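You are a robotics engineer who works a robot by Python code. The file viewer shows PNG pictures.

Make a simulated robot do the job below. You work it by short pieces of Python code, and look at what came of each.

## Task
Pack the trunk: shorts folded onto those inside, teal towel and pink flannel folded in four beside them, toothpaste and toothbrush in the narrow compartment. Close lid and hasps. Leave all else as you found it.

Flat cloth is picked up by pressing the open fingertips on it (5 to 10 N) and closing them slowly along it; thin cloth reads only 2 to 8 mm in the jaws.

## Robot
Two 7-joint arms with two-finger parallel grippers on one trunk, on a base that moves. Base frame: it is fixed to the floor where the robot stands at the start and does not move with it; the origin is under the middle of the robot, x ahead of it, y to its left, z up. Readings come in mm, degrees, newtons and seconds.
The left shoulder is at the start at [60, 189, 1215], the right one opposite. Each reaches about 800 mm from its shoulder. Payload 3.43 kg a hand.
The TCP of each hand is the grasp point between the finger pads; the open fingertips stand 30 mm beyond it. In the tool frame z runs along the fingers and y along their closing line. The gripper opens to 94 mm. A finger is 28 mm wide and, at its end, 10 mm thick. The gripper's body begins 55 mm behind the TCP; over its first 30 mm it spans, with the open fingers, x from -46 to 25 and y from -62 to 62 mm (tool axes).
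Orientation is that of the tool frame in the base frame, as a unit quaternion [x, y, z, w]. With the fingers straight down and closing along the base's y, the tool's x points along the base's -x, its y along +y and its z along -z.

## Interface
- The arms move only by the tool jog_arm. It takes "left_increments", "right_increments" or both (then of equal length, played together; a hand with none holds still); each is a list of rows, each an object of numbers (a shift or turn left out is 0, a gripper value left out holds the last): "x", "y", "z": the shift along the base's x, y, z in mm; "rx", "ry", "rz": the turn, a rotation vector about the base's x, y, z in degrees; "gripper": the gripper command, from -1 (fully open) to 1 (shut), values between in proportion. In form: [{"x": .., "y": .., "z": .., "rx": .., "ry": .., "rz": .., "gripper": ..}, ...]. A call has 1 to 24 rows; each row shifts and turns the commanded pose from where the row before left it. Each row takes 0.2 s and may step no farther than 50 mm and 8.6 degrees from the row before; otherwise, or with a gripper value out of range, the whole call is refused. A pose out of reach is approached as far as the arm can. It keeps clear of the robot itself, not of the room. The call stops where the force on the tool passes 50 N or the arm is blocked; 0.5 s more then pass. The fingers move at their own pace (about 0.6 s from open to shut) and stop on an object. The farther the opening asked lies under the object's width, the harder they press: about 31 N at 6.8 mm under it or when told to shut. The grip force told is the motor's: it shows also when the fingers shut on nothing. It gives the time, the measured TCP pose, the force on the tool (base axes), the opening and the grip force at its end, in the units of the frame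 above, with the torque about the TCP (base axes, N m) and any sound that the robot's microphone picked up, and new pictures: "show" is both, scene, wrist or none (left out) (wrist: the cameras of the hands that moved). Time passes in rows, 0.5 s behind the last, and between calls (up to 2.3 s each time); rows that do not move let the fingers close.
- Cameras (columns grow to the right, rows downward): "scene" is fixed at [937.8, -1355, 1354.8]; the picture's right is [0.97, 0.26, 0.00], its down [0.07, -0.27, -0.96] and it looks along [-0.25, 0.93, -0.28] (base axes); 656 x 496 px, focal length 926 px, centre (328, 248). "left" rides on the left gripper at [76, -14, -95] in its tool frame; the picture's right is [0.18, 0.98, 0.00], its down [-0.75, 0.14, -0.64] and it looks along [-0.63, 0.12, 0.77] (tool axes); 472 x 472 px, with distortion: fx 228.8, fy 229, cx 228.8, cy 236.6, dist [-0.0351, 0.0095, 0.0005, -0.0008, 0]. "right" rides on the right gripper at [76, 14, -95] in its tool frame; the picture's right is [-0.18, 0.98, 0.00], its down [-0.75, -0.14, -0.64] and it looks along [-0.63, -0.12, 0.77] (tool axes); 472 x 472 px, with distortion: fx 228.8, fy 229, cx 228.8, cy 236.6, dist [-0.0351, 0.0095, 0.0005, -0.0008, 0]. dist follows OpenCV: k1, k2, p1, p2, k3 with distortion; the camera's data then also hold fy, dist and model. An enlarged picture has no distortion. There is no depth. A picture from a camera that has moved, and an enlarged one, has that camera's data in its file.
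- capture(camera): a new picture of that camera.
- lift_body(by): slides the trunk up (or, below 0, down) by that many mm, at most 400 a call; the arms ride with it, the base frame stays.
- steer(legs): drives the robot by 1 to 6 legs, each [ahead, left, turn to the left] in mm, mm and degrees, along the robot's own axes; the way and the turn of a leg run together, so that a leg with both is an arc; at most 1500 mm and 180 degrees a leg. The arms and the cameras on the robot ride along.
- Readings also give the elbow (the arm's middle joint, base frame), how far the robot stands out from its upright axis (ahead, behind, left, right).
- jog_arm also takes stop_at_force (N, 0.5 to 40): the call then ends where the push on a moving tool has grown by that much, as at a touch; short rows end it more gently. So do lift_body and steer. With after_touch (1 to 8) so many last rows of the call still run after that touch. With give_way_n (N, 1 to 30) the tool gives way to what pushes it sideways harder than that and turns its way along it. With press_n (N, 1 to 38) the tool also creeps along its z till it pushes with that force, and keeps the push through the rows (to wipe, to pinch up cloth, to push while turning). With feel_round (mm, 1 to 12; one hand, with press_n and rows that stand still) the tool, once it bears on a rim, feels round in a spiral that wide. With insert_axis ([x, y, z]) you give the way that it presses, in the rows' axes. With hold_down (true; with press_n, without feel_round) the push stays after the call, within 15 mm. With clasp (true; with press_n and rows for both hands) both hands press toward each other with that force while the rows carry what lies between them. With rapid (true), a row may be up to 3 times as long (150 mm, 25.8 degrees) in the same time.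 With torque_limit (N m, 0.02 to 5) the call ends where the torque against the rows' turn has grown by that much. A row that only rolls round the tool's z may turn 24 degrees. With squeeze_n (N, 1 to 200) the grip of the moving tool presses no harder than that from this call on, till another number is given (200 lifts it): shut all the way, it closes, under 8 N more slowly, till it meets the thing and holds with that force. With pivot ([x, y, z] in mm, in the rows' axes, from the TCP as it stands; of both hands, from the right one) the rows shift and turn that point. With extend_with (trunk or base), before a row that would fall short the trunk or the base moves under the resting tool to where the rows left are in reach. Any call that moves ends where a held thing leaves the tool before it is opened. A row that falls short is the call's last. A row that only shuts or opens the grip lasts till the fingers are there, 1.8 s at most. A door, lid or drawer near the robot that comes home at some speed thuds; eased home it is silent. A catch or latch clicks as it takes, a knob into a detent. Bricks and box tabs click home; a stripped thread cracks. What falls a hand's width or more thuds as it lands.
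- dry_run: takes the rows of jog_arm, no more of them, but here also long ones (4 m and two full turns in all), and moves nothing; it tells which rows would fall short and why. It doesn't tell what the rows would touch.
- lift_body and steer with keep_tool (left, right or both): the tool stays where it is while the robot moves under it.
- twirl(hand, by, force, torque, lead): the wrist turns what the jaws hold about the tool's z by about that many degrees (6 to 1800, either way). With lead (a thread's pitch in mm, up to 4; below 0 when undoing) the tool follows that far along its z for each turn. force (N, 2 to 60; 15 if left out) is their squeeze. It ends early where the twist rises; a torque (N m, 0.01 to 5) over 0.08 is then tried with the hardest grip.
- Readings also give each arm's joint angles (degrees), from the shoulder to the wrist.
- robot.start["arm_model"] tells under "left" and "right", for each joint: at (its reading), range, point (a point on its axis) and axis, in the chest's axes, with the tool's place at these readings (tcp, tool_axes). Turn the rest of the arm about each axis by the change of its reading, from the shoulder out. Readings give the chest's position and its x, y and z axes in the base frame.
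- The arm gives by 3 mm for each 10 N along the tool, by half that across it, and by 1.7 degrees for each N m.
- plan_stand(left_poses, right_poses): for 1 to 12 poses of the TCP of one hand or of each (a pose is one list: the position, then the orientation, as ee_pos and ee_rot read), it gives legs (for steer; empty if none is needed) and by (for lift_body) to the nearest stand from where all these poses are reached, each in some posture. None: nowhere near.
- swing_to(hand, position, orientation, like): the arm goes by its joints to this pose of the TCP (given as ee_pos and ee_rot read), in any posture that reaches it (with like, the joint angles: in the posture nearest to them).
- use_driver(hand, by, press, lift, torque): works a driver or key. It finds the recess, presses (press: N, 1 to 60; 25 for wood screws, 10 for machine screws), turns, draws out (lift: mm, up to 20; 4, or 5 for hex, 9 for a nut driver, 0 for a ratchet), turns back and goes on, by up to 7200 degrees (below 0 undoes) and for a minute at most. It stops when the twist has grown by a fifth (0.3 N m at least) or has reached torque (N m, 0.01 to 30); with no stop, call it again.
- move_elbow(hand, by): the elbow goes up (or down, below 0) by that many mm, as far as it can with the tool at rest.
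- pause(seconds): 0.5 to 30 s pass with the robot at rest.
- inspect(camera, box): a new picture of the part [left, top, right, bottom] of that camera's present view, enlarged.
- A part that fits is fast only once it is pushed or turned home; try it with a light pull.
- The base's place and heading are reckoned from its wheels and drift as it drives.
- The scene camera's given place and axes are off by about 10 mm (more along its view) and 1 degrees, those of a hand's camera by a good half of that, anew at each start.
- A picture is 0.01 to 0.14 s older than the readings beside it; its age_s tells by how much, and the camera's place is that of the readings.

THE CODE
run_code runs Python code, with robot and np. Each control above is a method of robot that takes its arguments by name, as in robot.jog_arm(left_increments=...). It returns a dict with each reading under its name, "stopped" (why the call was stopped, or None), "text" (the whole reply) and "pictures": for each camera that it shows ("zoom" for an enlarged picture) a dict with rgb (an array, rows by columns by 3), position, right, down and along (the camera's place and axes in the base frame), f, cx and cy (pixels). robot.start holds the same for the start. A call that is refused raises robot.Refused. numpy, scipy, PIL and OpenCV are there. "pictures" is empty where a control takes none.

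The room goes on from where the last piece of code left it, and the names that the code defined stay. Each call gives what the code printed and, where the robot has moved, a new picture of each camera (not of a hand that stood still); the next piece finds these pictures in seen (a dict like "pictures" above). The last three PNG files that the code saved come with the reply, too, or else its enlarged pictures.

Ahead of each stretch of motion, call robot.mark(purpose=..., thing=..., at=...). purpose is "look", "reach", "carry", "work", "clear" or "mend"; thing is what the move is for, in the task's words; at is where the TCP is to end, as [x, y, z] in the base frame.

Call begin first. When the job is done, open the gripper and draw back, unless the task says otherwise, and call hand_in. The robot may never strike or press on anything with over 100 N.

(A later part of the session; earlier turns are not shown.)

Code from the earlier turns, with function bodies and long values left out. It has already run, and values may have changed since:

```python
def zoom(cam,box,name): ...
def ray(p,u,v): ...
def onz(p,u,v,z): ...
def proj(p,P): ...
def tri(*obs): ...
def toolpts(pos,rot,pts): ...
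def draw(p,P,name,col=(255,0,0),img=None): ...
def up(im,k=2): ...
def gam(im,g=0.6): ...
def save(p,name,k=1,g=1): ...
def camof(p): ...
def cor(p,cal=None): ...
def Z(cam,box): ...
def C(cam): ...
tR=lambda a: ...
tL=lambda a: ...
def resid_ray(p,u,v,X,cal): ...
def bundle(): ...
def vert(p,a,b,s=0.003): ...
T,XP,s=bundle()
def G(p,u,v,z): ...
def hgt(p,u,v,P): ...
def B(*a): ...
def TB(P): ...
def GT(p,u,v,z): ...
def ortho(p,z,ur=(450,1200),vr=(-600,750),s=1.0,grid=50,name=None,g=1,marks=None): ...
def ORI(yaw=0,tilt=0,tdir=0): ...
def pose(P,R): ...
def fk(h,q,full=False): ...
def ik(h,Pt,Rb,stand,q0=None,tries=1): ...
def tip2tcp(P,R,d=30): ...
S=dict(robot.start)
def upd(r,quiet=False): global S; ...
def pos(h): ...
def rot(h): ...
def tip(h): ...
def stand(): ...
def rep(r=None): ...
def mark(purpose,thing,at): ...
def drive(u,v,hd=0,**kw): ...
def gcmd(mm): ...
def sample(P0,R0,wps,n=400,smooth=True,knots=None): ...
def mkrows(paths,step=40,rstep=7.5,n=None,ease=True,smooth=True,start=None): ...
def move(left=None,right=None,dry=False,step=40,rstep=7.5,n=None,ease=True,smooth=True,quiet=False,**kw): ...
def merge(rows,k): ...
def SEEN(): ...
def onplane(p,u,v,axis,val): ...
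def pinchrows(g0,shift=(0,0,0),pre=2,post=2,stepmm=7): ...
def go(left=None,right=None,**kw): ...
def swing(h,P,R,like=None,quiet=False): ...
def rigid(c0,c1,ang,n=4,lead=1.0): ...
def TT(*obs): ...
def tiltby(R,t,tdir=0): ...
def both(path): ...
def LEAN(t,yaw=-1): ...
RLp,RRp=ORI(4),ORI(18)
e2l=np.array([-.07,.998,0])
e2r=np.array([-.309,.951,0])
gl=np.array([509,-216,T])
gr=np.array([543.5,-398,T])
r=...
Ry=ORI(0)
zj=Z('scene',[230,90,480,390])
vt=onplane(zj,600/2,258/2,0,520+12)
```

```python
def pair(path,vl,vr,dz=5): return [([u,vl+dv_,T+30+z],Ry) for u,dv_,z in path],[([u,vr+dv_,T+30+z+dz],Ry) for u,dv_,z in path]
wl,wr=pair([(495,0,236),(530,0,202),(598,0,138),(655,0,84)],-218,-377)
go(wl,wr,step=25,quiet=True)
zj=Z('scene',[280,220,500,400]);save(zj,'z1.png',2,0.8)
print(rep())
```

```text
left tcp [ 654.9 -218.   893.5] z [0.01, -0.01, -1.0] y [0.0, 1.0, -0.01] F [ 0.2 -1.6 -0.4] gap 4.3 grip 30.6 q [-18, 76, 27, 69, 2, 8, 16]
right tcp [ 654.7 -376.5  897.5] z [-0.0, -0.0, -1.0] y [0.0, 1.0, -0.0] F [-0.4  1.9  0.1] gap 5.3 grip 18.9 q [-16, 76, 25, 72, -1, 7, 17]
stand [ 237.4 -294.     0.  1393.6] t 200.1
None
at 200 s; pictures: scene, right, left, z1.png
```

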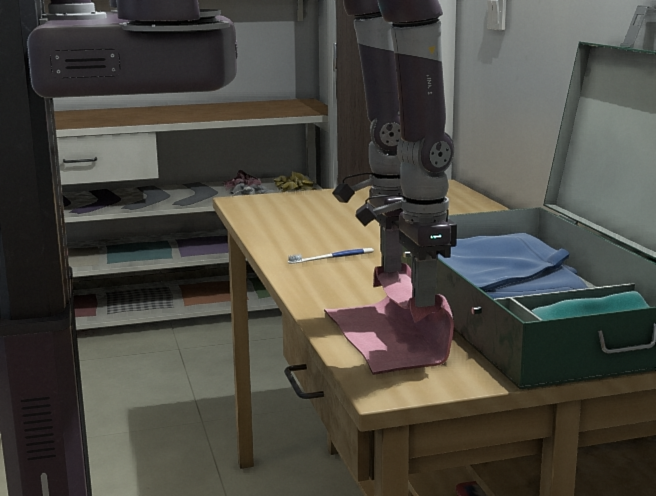

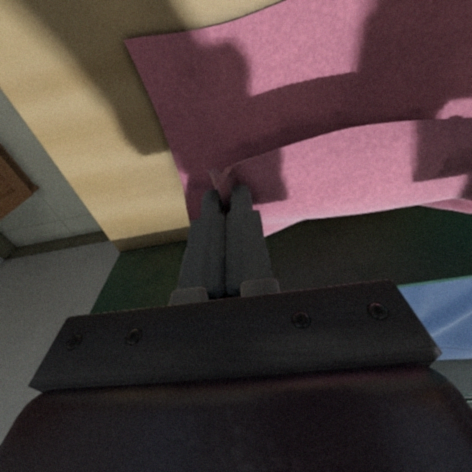

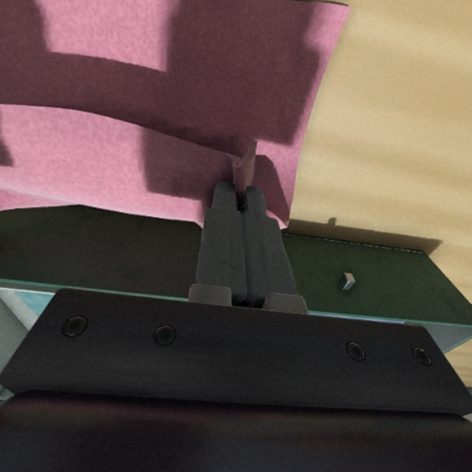

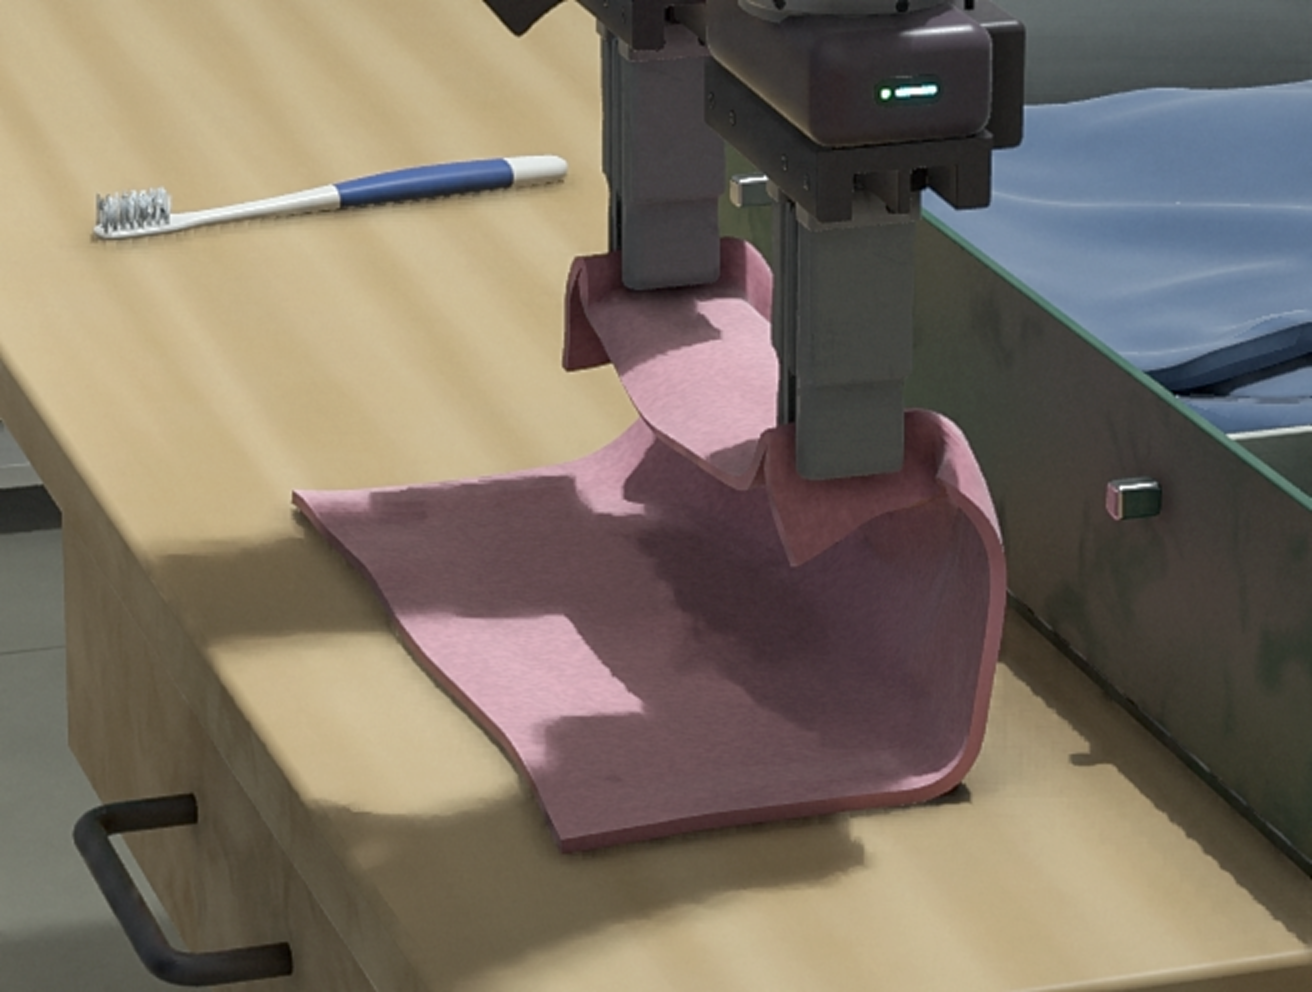

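```python
SEEN();cr=GT(seen['right'],126,39,T+5);cl=GT(seen['left'],349,5,T+5);print(cl,cr,np.linalg.norm(cl-cr))
vc=(cl[1]+cr[1])/2
wl=[([u+cl[0],vc+79,T+30+z],Ry) for u,z in[(85,72),(48,48),(27,24)]];wr=[([u+cr[0],vc-79,T+30+z+5],Ry) for u,z in[(85,72),(48,48),(27,24)]]
go(wl,wr,step=20)
zj=Z('scene',[280,250,480,400]);save(zj,'z1.png',2,0.8)
```

```text
[ 552.4 -168.3  784.2] [ 559.  -429.9  784.2] 261.73818977610415
left tcp [ 578.8 -219.4  833.6] z [0.0, 0.0, -1.0] y [0.0, 1.0, 0.0] F [ 0.3 -1.5 -0.1] gap 4.3 grip 30.9 q [-22, 82, 35, 65, 4, -2, 18]
right tcp [ 586.4 -378.4  838.4] z [-0.0, -0.0, -1.0] y [0.0, 1.0, -0.0] F [-0.3  2.2 -0.2] gap 5.3 grip 18.9 q [-20, 86, 26, 74, 1, -5, 19]
stand [ 237.4 -294.     0.  1393.6] t 202.5
  | left joints allow a turn about the tool's z of: [190.0, -310.0] | right joints allow a turn about the tool's z of: [310.0, -350.0]
at 203 s; pictures: scene, right, left, z1.png
```

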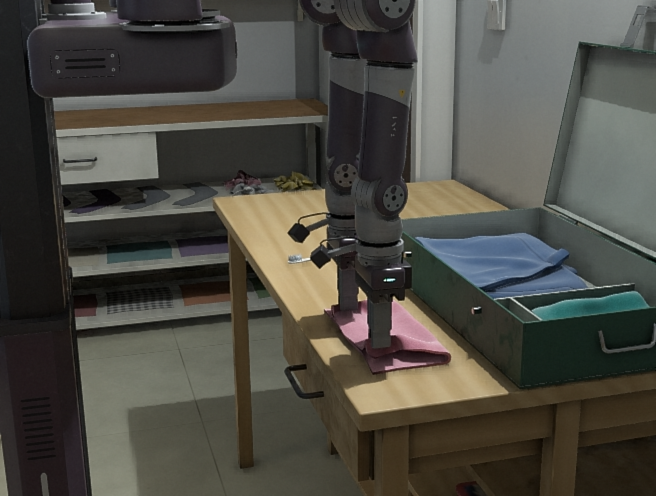

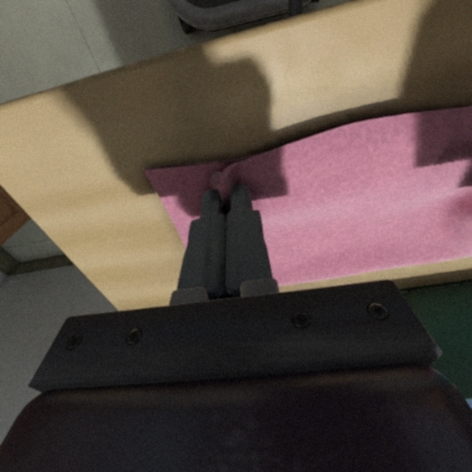

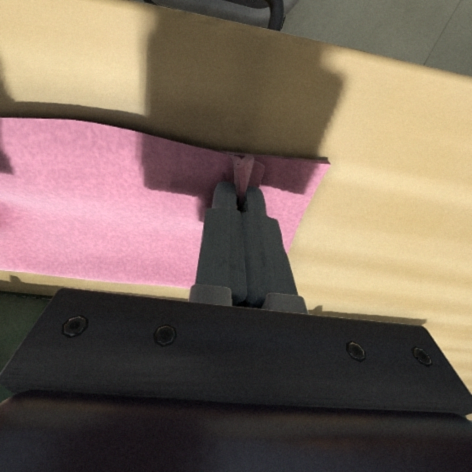

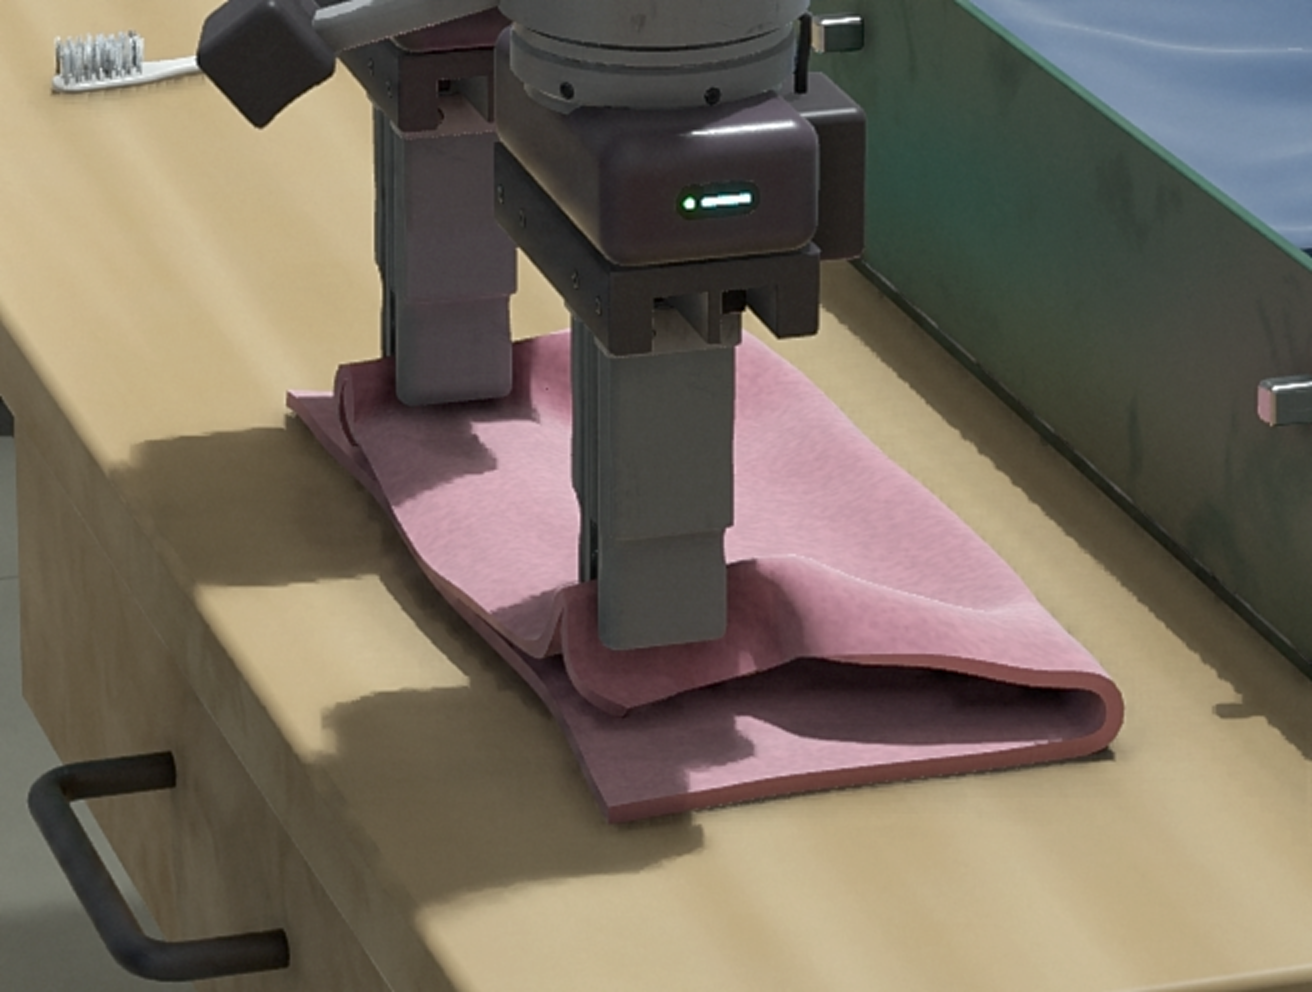

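```python
mark('clear','pink flannel',[600,-305,T+170])
go([(pos('left')+[0,14,-3],None,40)],[(pos('right')+[0,-14,-3],None,40)],n=3,quiet=True)
go([(pos('left')+[0,8,55],None),([590,-60,T+270],Ry,60)],[(pos('right')+[0,0,55],None),([600,-305,T+170],Ry,92)])
zj=Z('scene',[280,250,480,400]);save(zj,'z1.png',2,0.8)
R22=C('right')
ortho(R22,T+10,ur=(500,740),vr=(-470,-130),s=3,g=0.7,name='z2.png')
```

```text
left tcp [ 590.6  -60.7 1049.8] z [-0.0, 0.0, -1.0] y [0.0, 1.0, 0.0] F [0.1 0.2 0.1] gap 60.1 grip 0.1 q [8, 36, 40, 102, -3, 2, -5]
right tcp [ 599.5 -304.8  949.4] z [0.0, 0.0, -1.0] y [0.0, 1.0, 0.0] F [ 0.   0.1 -0.1] gap 92.1 grip 0.0 q [-30, 65, 25, 87, 0, 2, 30]
stand [ 237.4 -294.     0.  1393.7] t 206.9
  | left joints allow a turn about the tool's z of: [320.0, -340.0] | right joints allow a turn about the tool's z of: [300.0, -360.0]
at 207 s; pictures: scene, right, left, z1.png, z2.png
```

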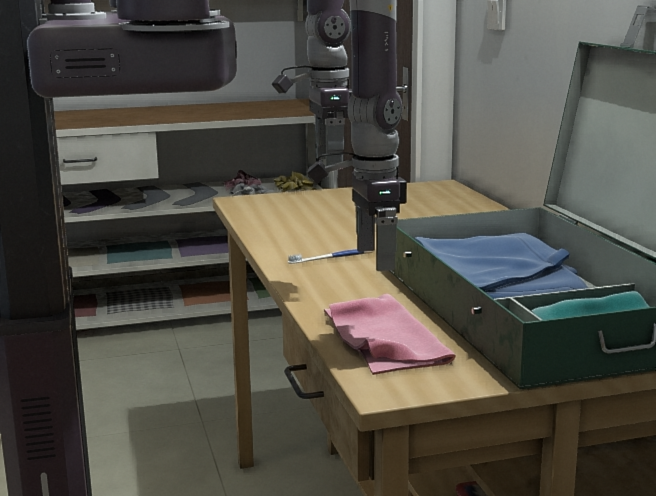

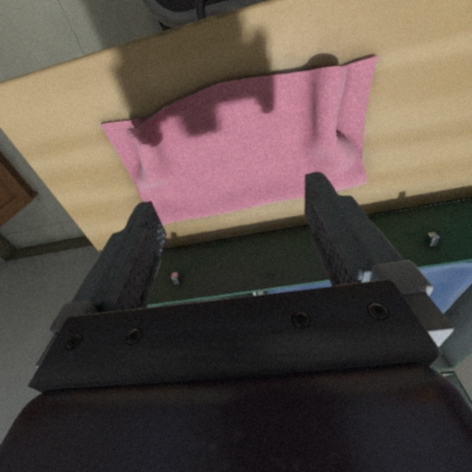

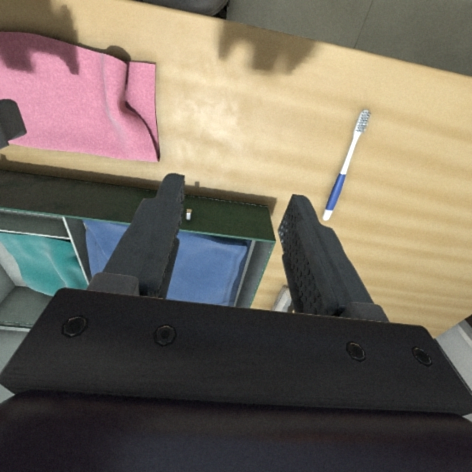

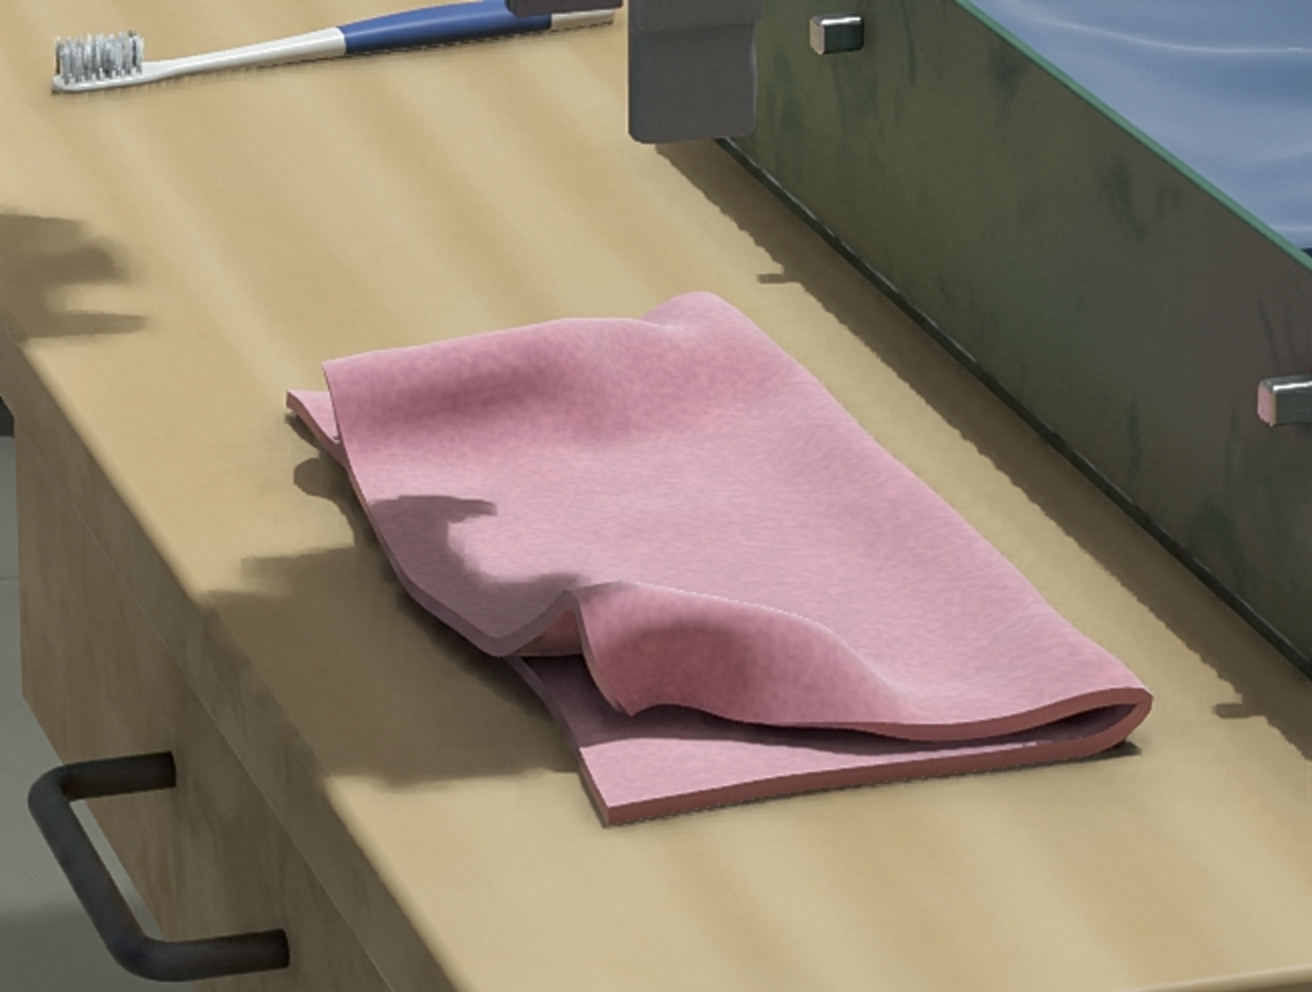

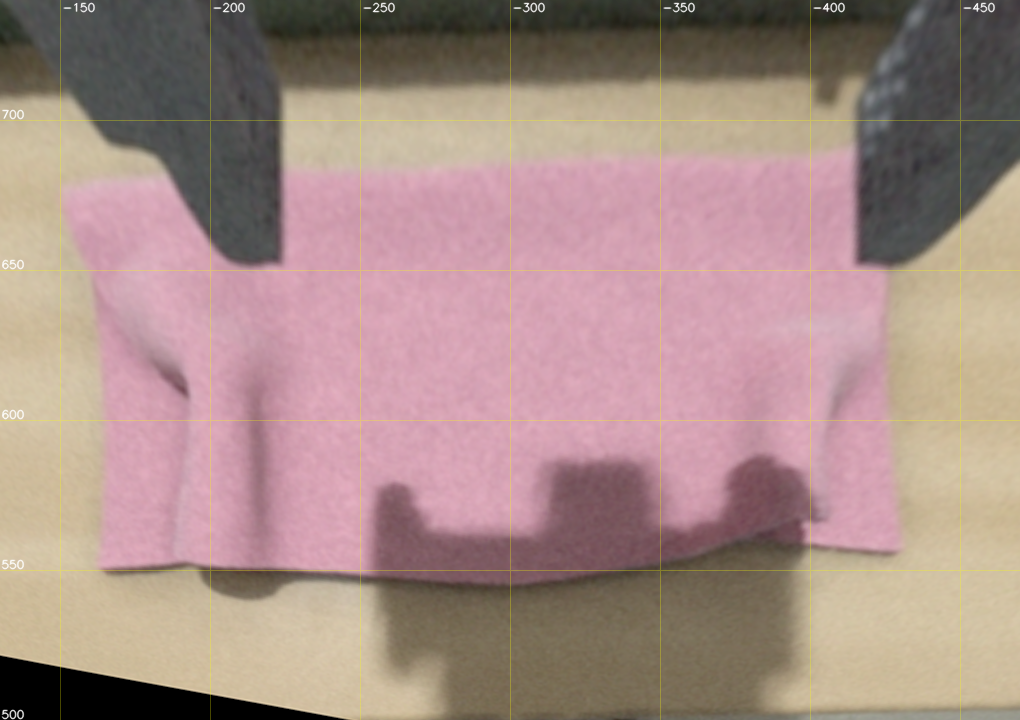

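```python
Rp=ORI(3)
mark('reach','pink flannel',[615,-295,T+44])
go(None,[([615,-295,T+52],Rp)],step=30,quiet=True)
r=upd(robot.jog_arm(right_increments=pinchrows(92,pre=6,stepmm=8),press_n=9))
print(tip('right'))
if 10<S['right_finger_gap']<22:
    mark('carry','pink flannel',[945,-420,T+85])
    go(None,[([618,-297,T+160],Rp,0),([660,-340,T+275],ORI(0))],step=28)
zj=Z('scene',[320,90,540,300]);save(zj,'z1.png',2,0.8)
```

```text
left tcp [ 590.2  -60.5 1049.9] z [-0.0, 0.0, -1.0] y [0.0, 1.0, 0.0] F [0.2 0.2 0. ] gap 60.1 grip 0.1 q [8, 36, 41, 102, -3, 2, -5]
right tcp [ 615.6 -294.8  822.2] z [0.0, -0.01, -1.0] y [-0.06, 1.0, -0.01] F [-0.5 -0.3  9. ] gap 14.9 grip 29.7 q [-30, 94, 18, 59, -3, 9, 30]
stand [ 237.4 -294.     0.  1393.5] t 212.5
  | right joints allow a turn about the tool's z of: [140.0, -200.0]
[ 615.7 -295.   792.2]
left tcp [ 590.4  -61.  1050. ] z [-0.0, 0.0, -1.0] y [0.0, 1.0, 0.0] F [-0.1  0.2  0. ] gap 60.1 grip 0.1 q [8, 36, 41, 102, -4, 2, -5]
right tcp [ 659.1 -340.6 1051.9] z [-0.0, 0.01, -1.0] y [-0.01, 1.0, 0.01] F [ 0.   0.2 -0.8] gap 13.5 grip 25.7 q [-21, 50, 23, 92, 2, 15, 19]
stand [ 237.4 -294.     0.  1393.5] t 214.9
  | right joints allow a turn about the tool's z of: [150.0, -190.0]
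at 215 s; pictures: scene, right, z1.png
```

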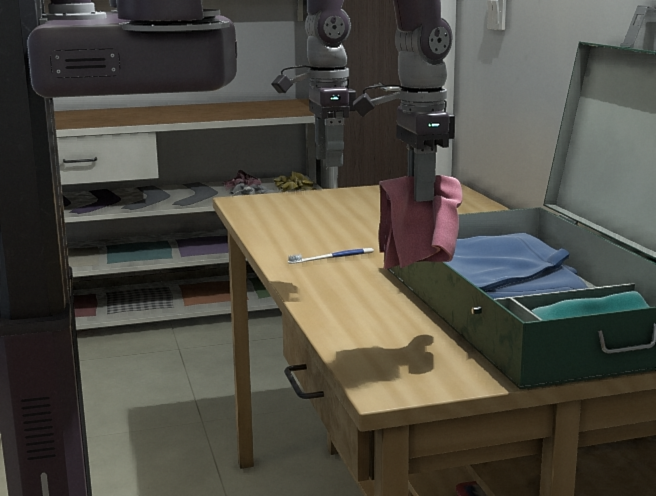

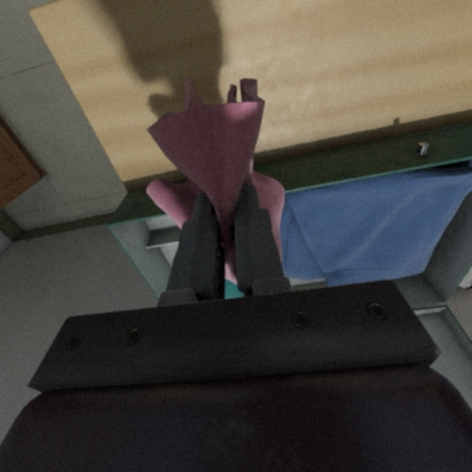

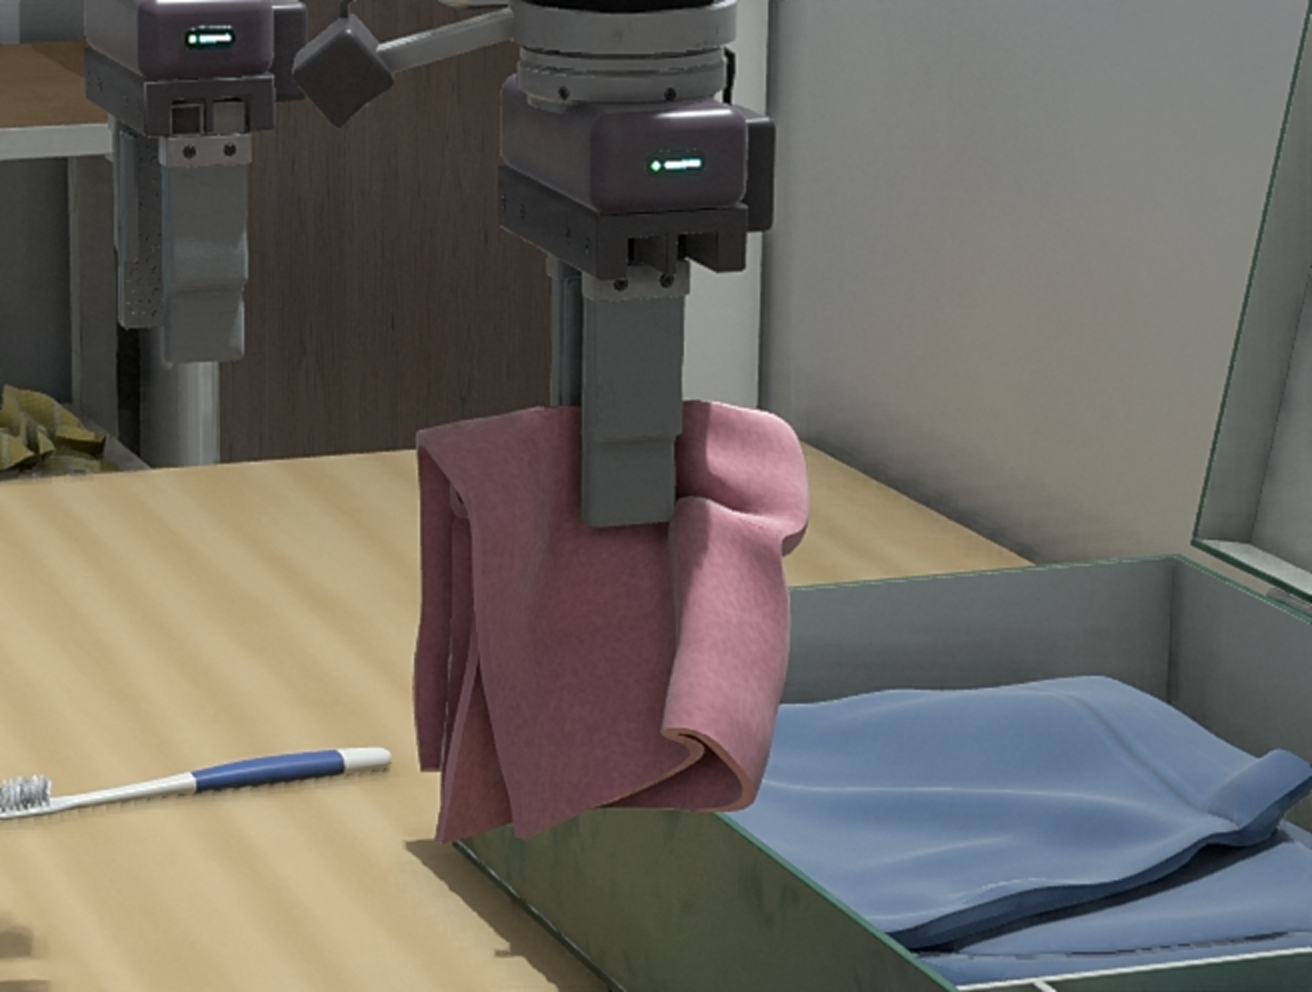

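```python
drive(410,-290,0)
R23=C('right');L23=C('left')
ortho(R23,T+5,ur=(700,1150),vr=(-620,-100),s=2,g=0.6,name='z2.png')
zr=Z('right',[110,50,350,300]);save(zr,'z1.png',2,0.6)
zl=Z('left',[0,60,200,330]);save(zl,'z3.png',2,0.6)
```

```text
STOPPED: stopped in leg 1: the robot was blocked (the scanner: something stands in the base's way); the commanded pose is now the measured one
left tcp [ 693.8  -57.8 1049.8] z [-0.0, 0.0, -1.0] y [0.0, 1.0, 0.0] F [-0.   0.4 -0.1] gap 60.1 grip 0.1 q [8, 36, 41, 102, -4, 2, -5]
right tcp [ 763.2 -337.2 1051.4] z [-0.0, 0.01, -1.0] y [-0.0, 1.0, 0.01] F [-0.   0.4 -0.4] gap 13.5 grip 25.4 q [-21, 50, 23, 92, 2, 15, 20]
stand [ 343.1 -293.3    0.  1393.4] t 221.3
  | stops so far: 1 | stopped in leg 1: the robot was blocked (the scanner: something stands in the base's way); the commanded pose is now the measured one
at 221 s; pictures: scene, right, left, z2.png, z1.png, z3.png
```

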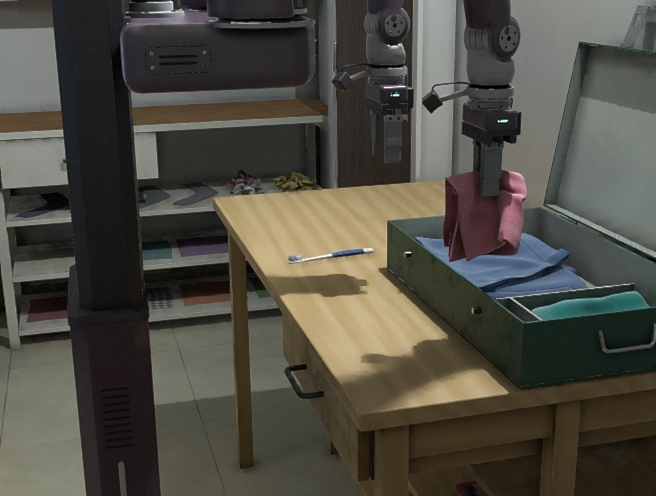

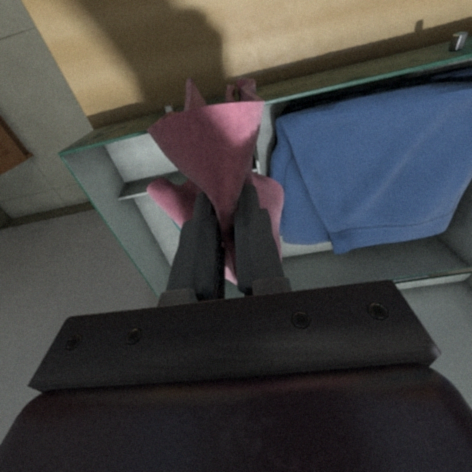

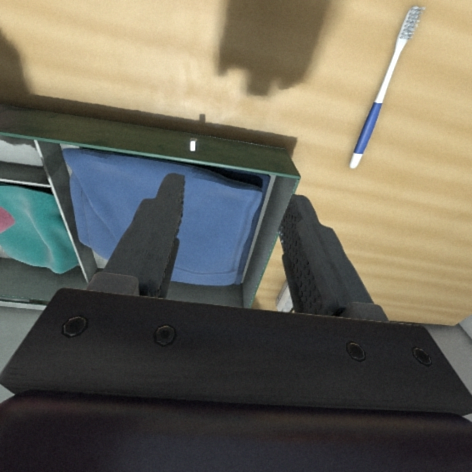

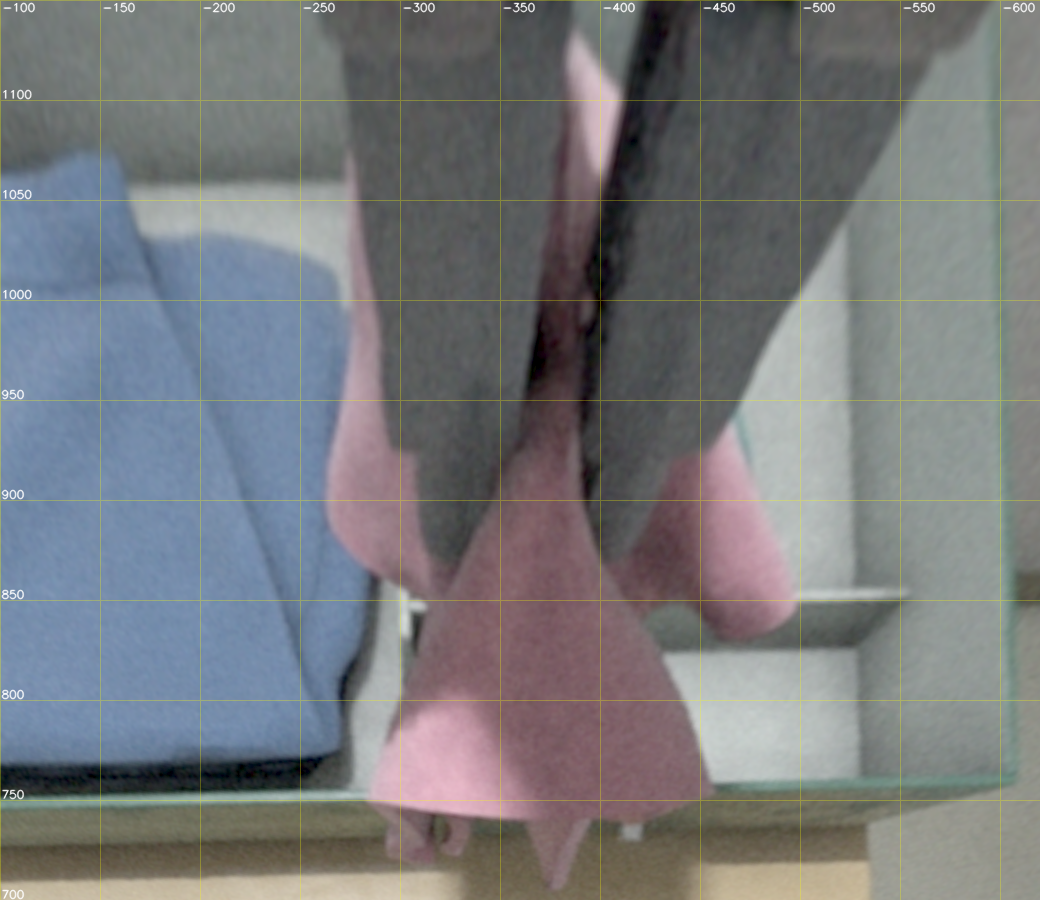

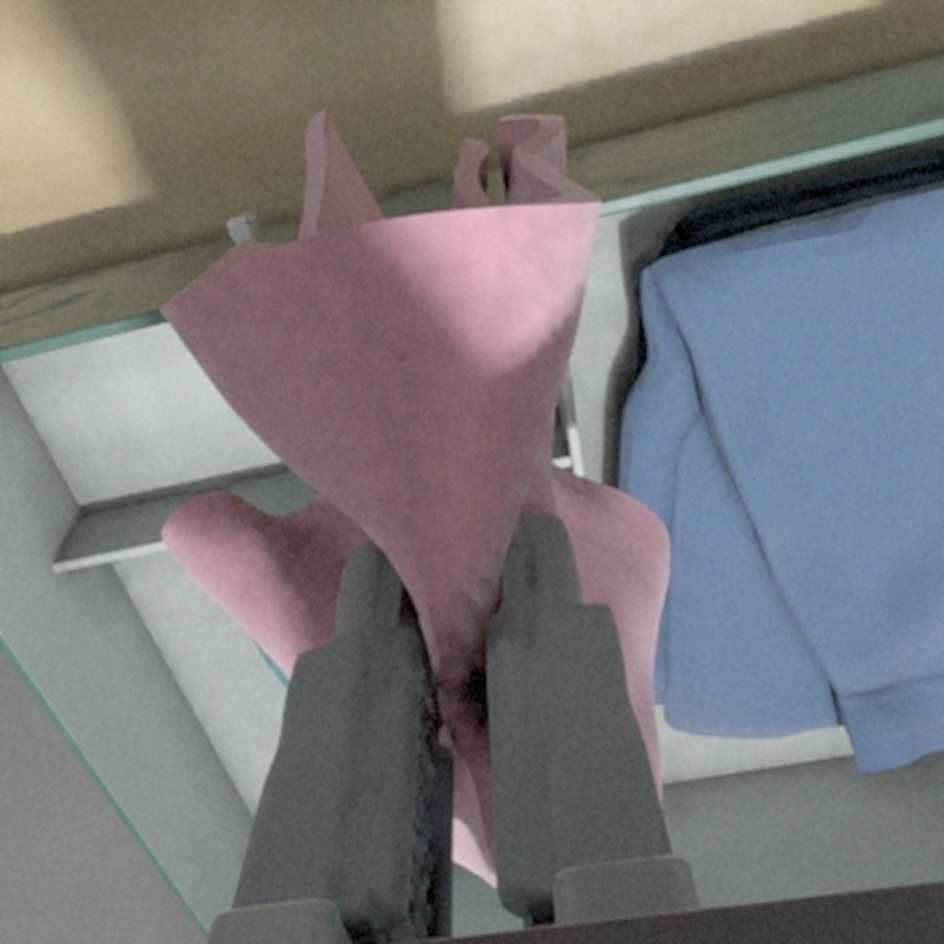

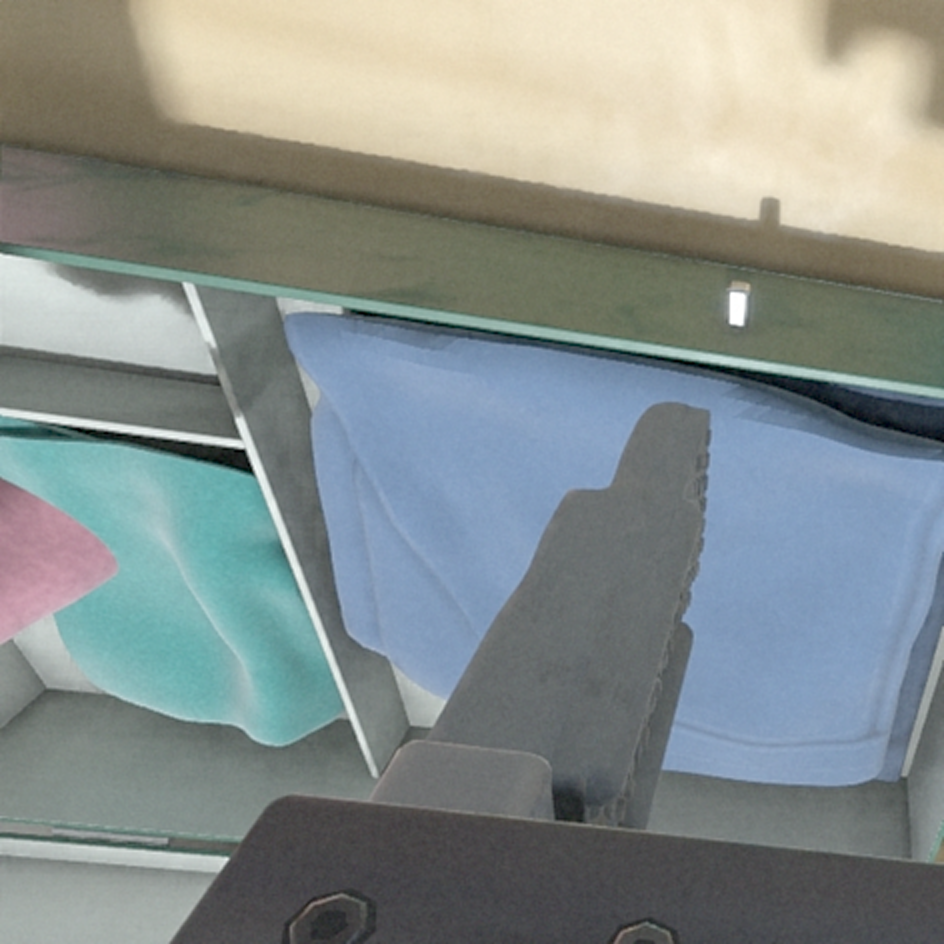

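```python
drive(425,-205,0)
R23=C('right');L23=C('left')
ortho(R23,T+5,ur=(700,1150),vr=(-620,-100),s=2,g=0.6,name='z2.png')
```

```text
left tcp [ 773.9   31.8 1050. ] z [-0.0, 0.0, -1.0] y [-0.0, 1.0, 0.0] F [-0.3  0.4  0.3] gap 60.1 grip 0.0 q [8, 36, 41, 102, -4, 1, -5]
right tcp [ 843.3 -247.6 1051.3] z [-0.0, 0.01, -1.0] y [-0.0, 1.0, 0.01] F [-0.2  0.3 -0.1] gap 13.5 grip 26.2 q [-21, 50, 23, 92, 2, 15, 20]
stand [ 418.4 -201.9    0.1 1393.6] t 223.2
  | stops so far: 1
at 224 s; pictures: scene, right, left, z2.png
```

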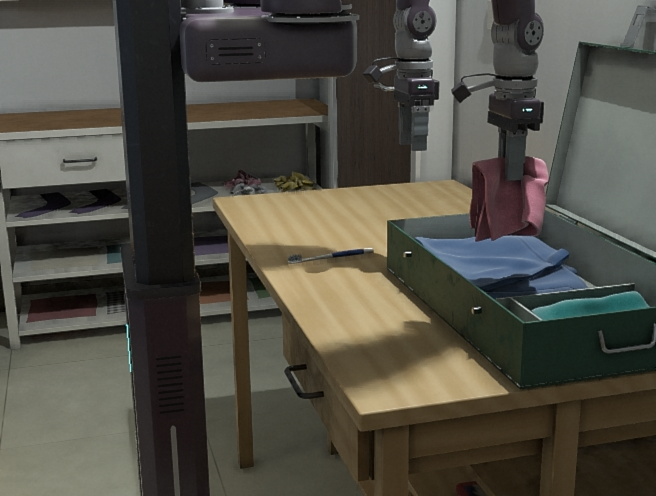

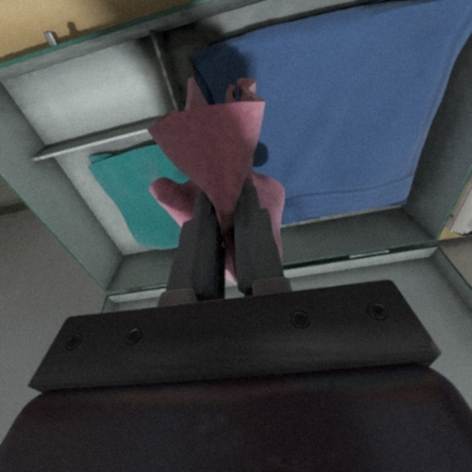

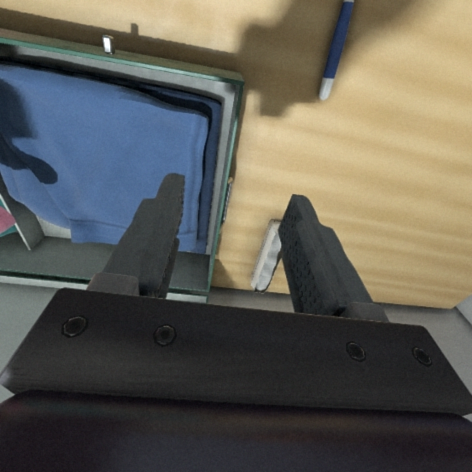

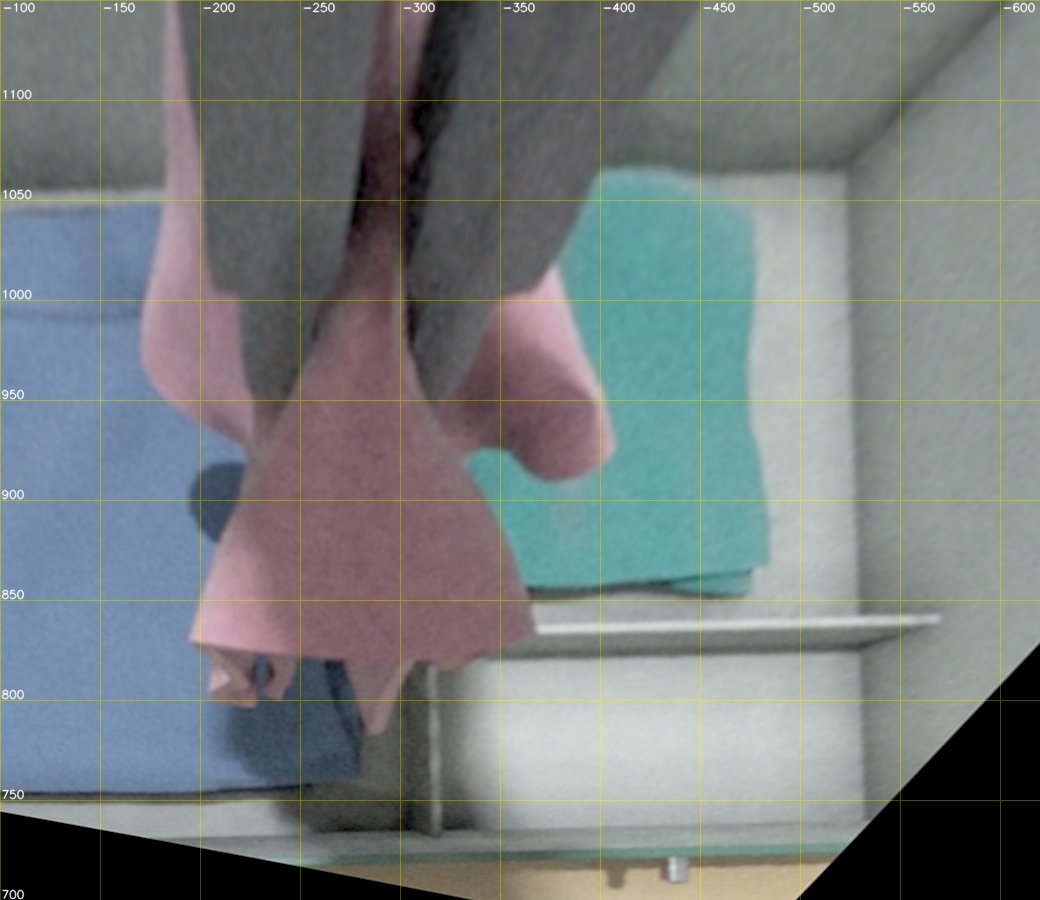

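```python
go(None,[(tip2tcp([965,-445,T+262],LEAN(12)),LEAN(12),0)],step=32,quiet=True)
upd(robot.lift_body(by=-80),True)
path=[(978,-492,140,22),(975,-485,122,22),(960,-455,100,24),(945,-418,74,26),(932,-388,56,28)]
go(None,[(tip2tcp([u,v,T+z],LEAN(t)),LEAN(t)) for u,v,z,t in path[:1]],step=20,quiet=True)
go(None,[(tip2tcp([u,v,T+z],LEAN(t)),LEAN(t)) for u,v,z,t in path[1:]],step=16)
zj=Z('scene',[480,200,656,350]);save(zj,'z1.png',2,0.7)
zr=Z('right',[30,0,400,330]);save(zr,'z2.png',2,0.6)
```

```text
left tcp [773.6  30.9 970.1] z [-0.0, 0.0, -1.0] y [-0.0, 1.0, 0.0] F [0.  0.4 0.1] gap 60.1 grip 0.1 q [8, 36, 42, 101, -4, 1, -4]
right tcp [ 931.2 -374.1  861.7] z [-0.0, -0.47, -0.89] y [0.02, 0.88, -0.47] F [ 0.2 -0.1  0.5] gap 13.2 grip 24.9 q [-14, 85, 16, 52, -42, 43, 50]
stand [ 418.2 -202.     0.1 1316.4] t 232.5
  | right joints allow a turn about the tool's z of: [130.0, -220.0] | stops so far: 1
at 232 s; pictures: scene, right, left, z1.png, z2.png
```

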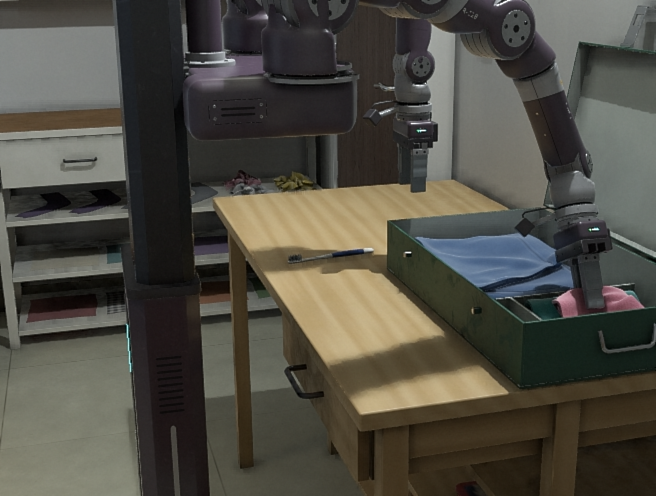

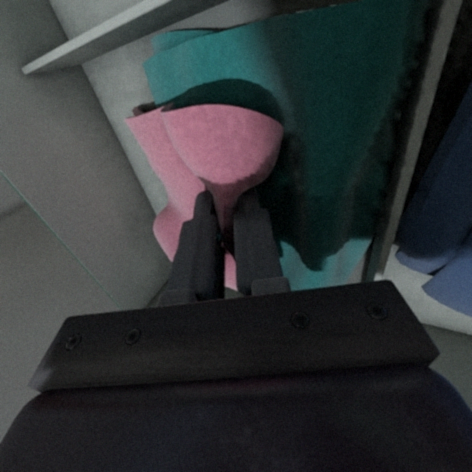

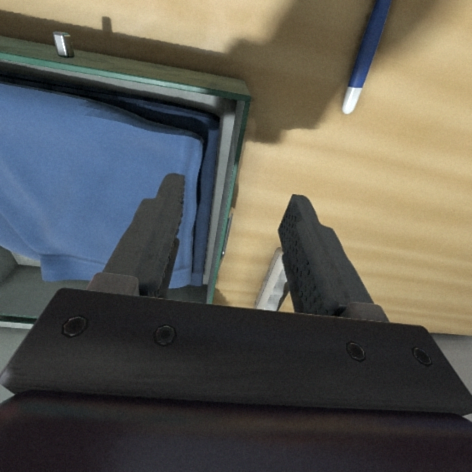

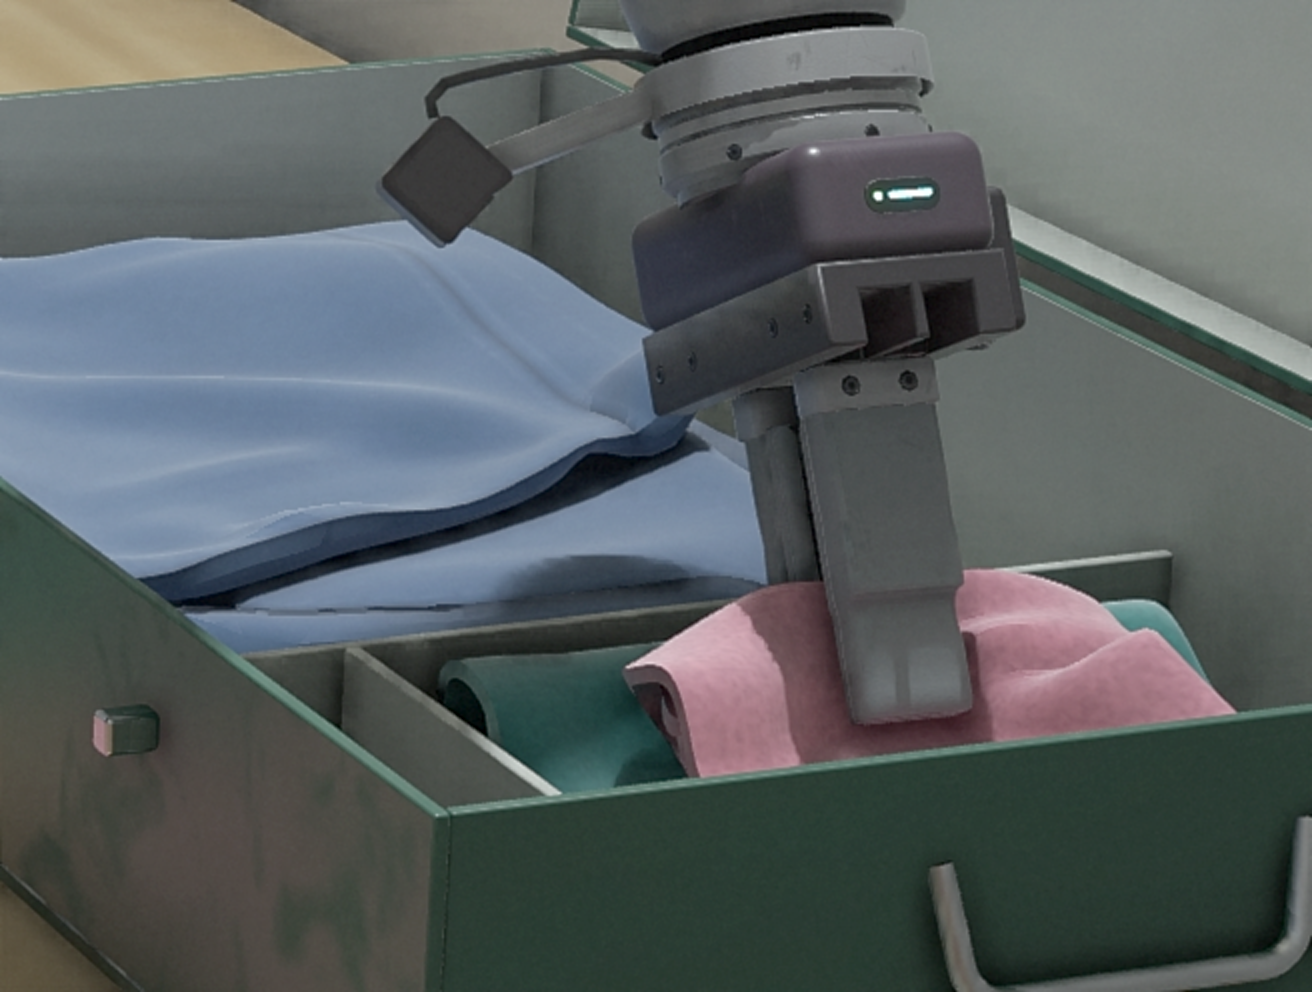

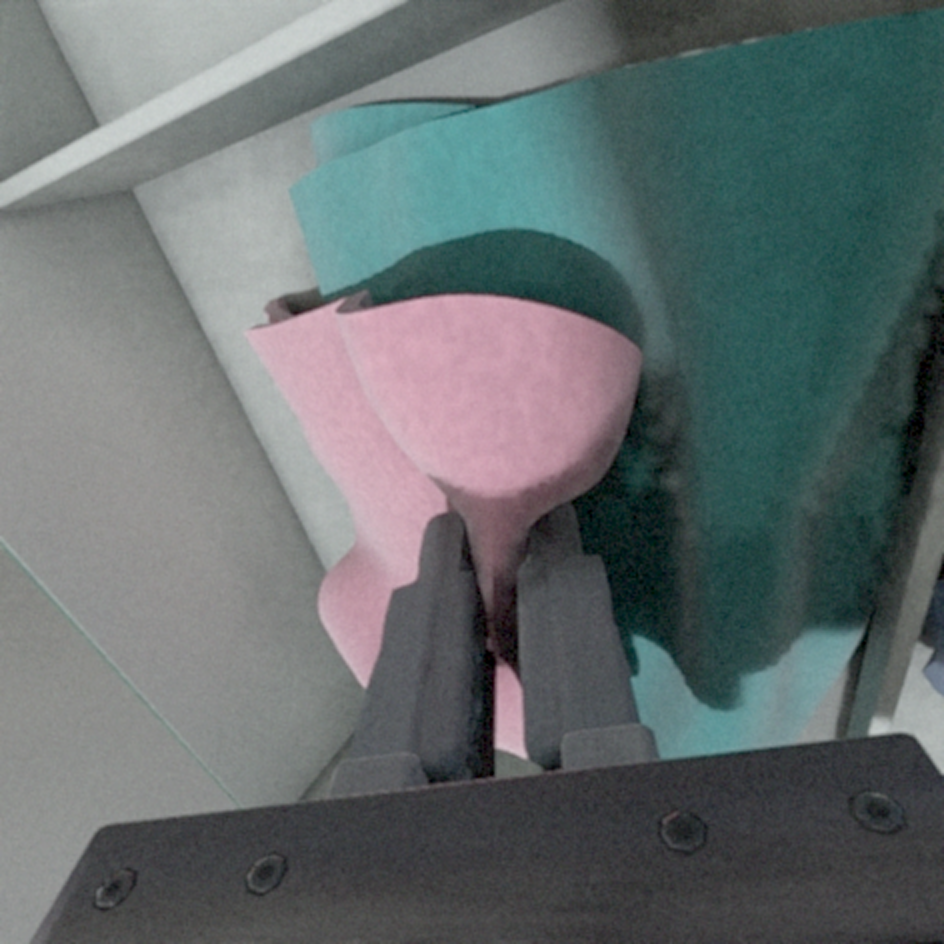

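```python
rep()
p=C('right'); save(p,'r.png',2,1.0)
s=Z('scene',[300,230,560,400]); save(s,'s.png',1,1.0)
```

```text
left tcp [773.6  30.9 970.1] z [-0.0, 0.0, -1.0] y [-0.0, 1.0, 0.0] F [0.  0.4 0.1] gap 60.1 grip 0.1 q [8, 36, 42, 101, -4, 1, -4]
right tcp [ 931.2 -374.1  861.7] z [-0.0, -0.47, -0.89] y [0.02, 0.88, -0.47] F [ 0.2 -0.1  0.5] gap 13.2 grip 24.9 q [-14, 85, 16, 52, -42, 43, 50]
stand [ 418.2 -202.     0.1 1316.4] t 232.5
at 232 s; pictures: r.png, s.png
```

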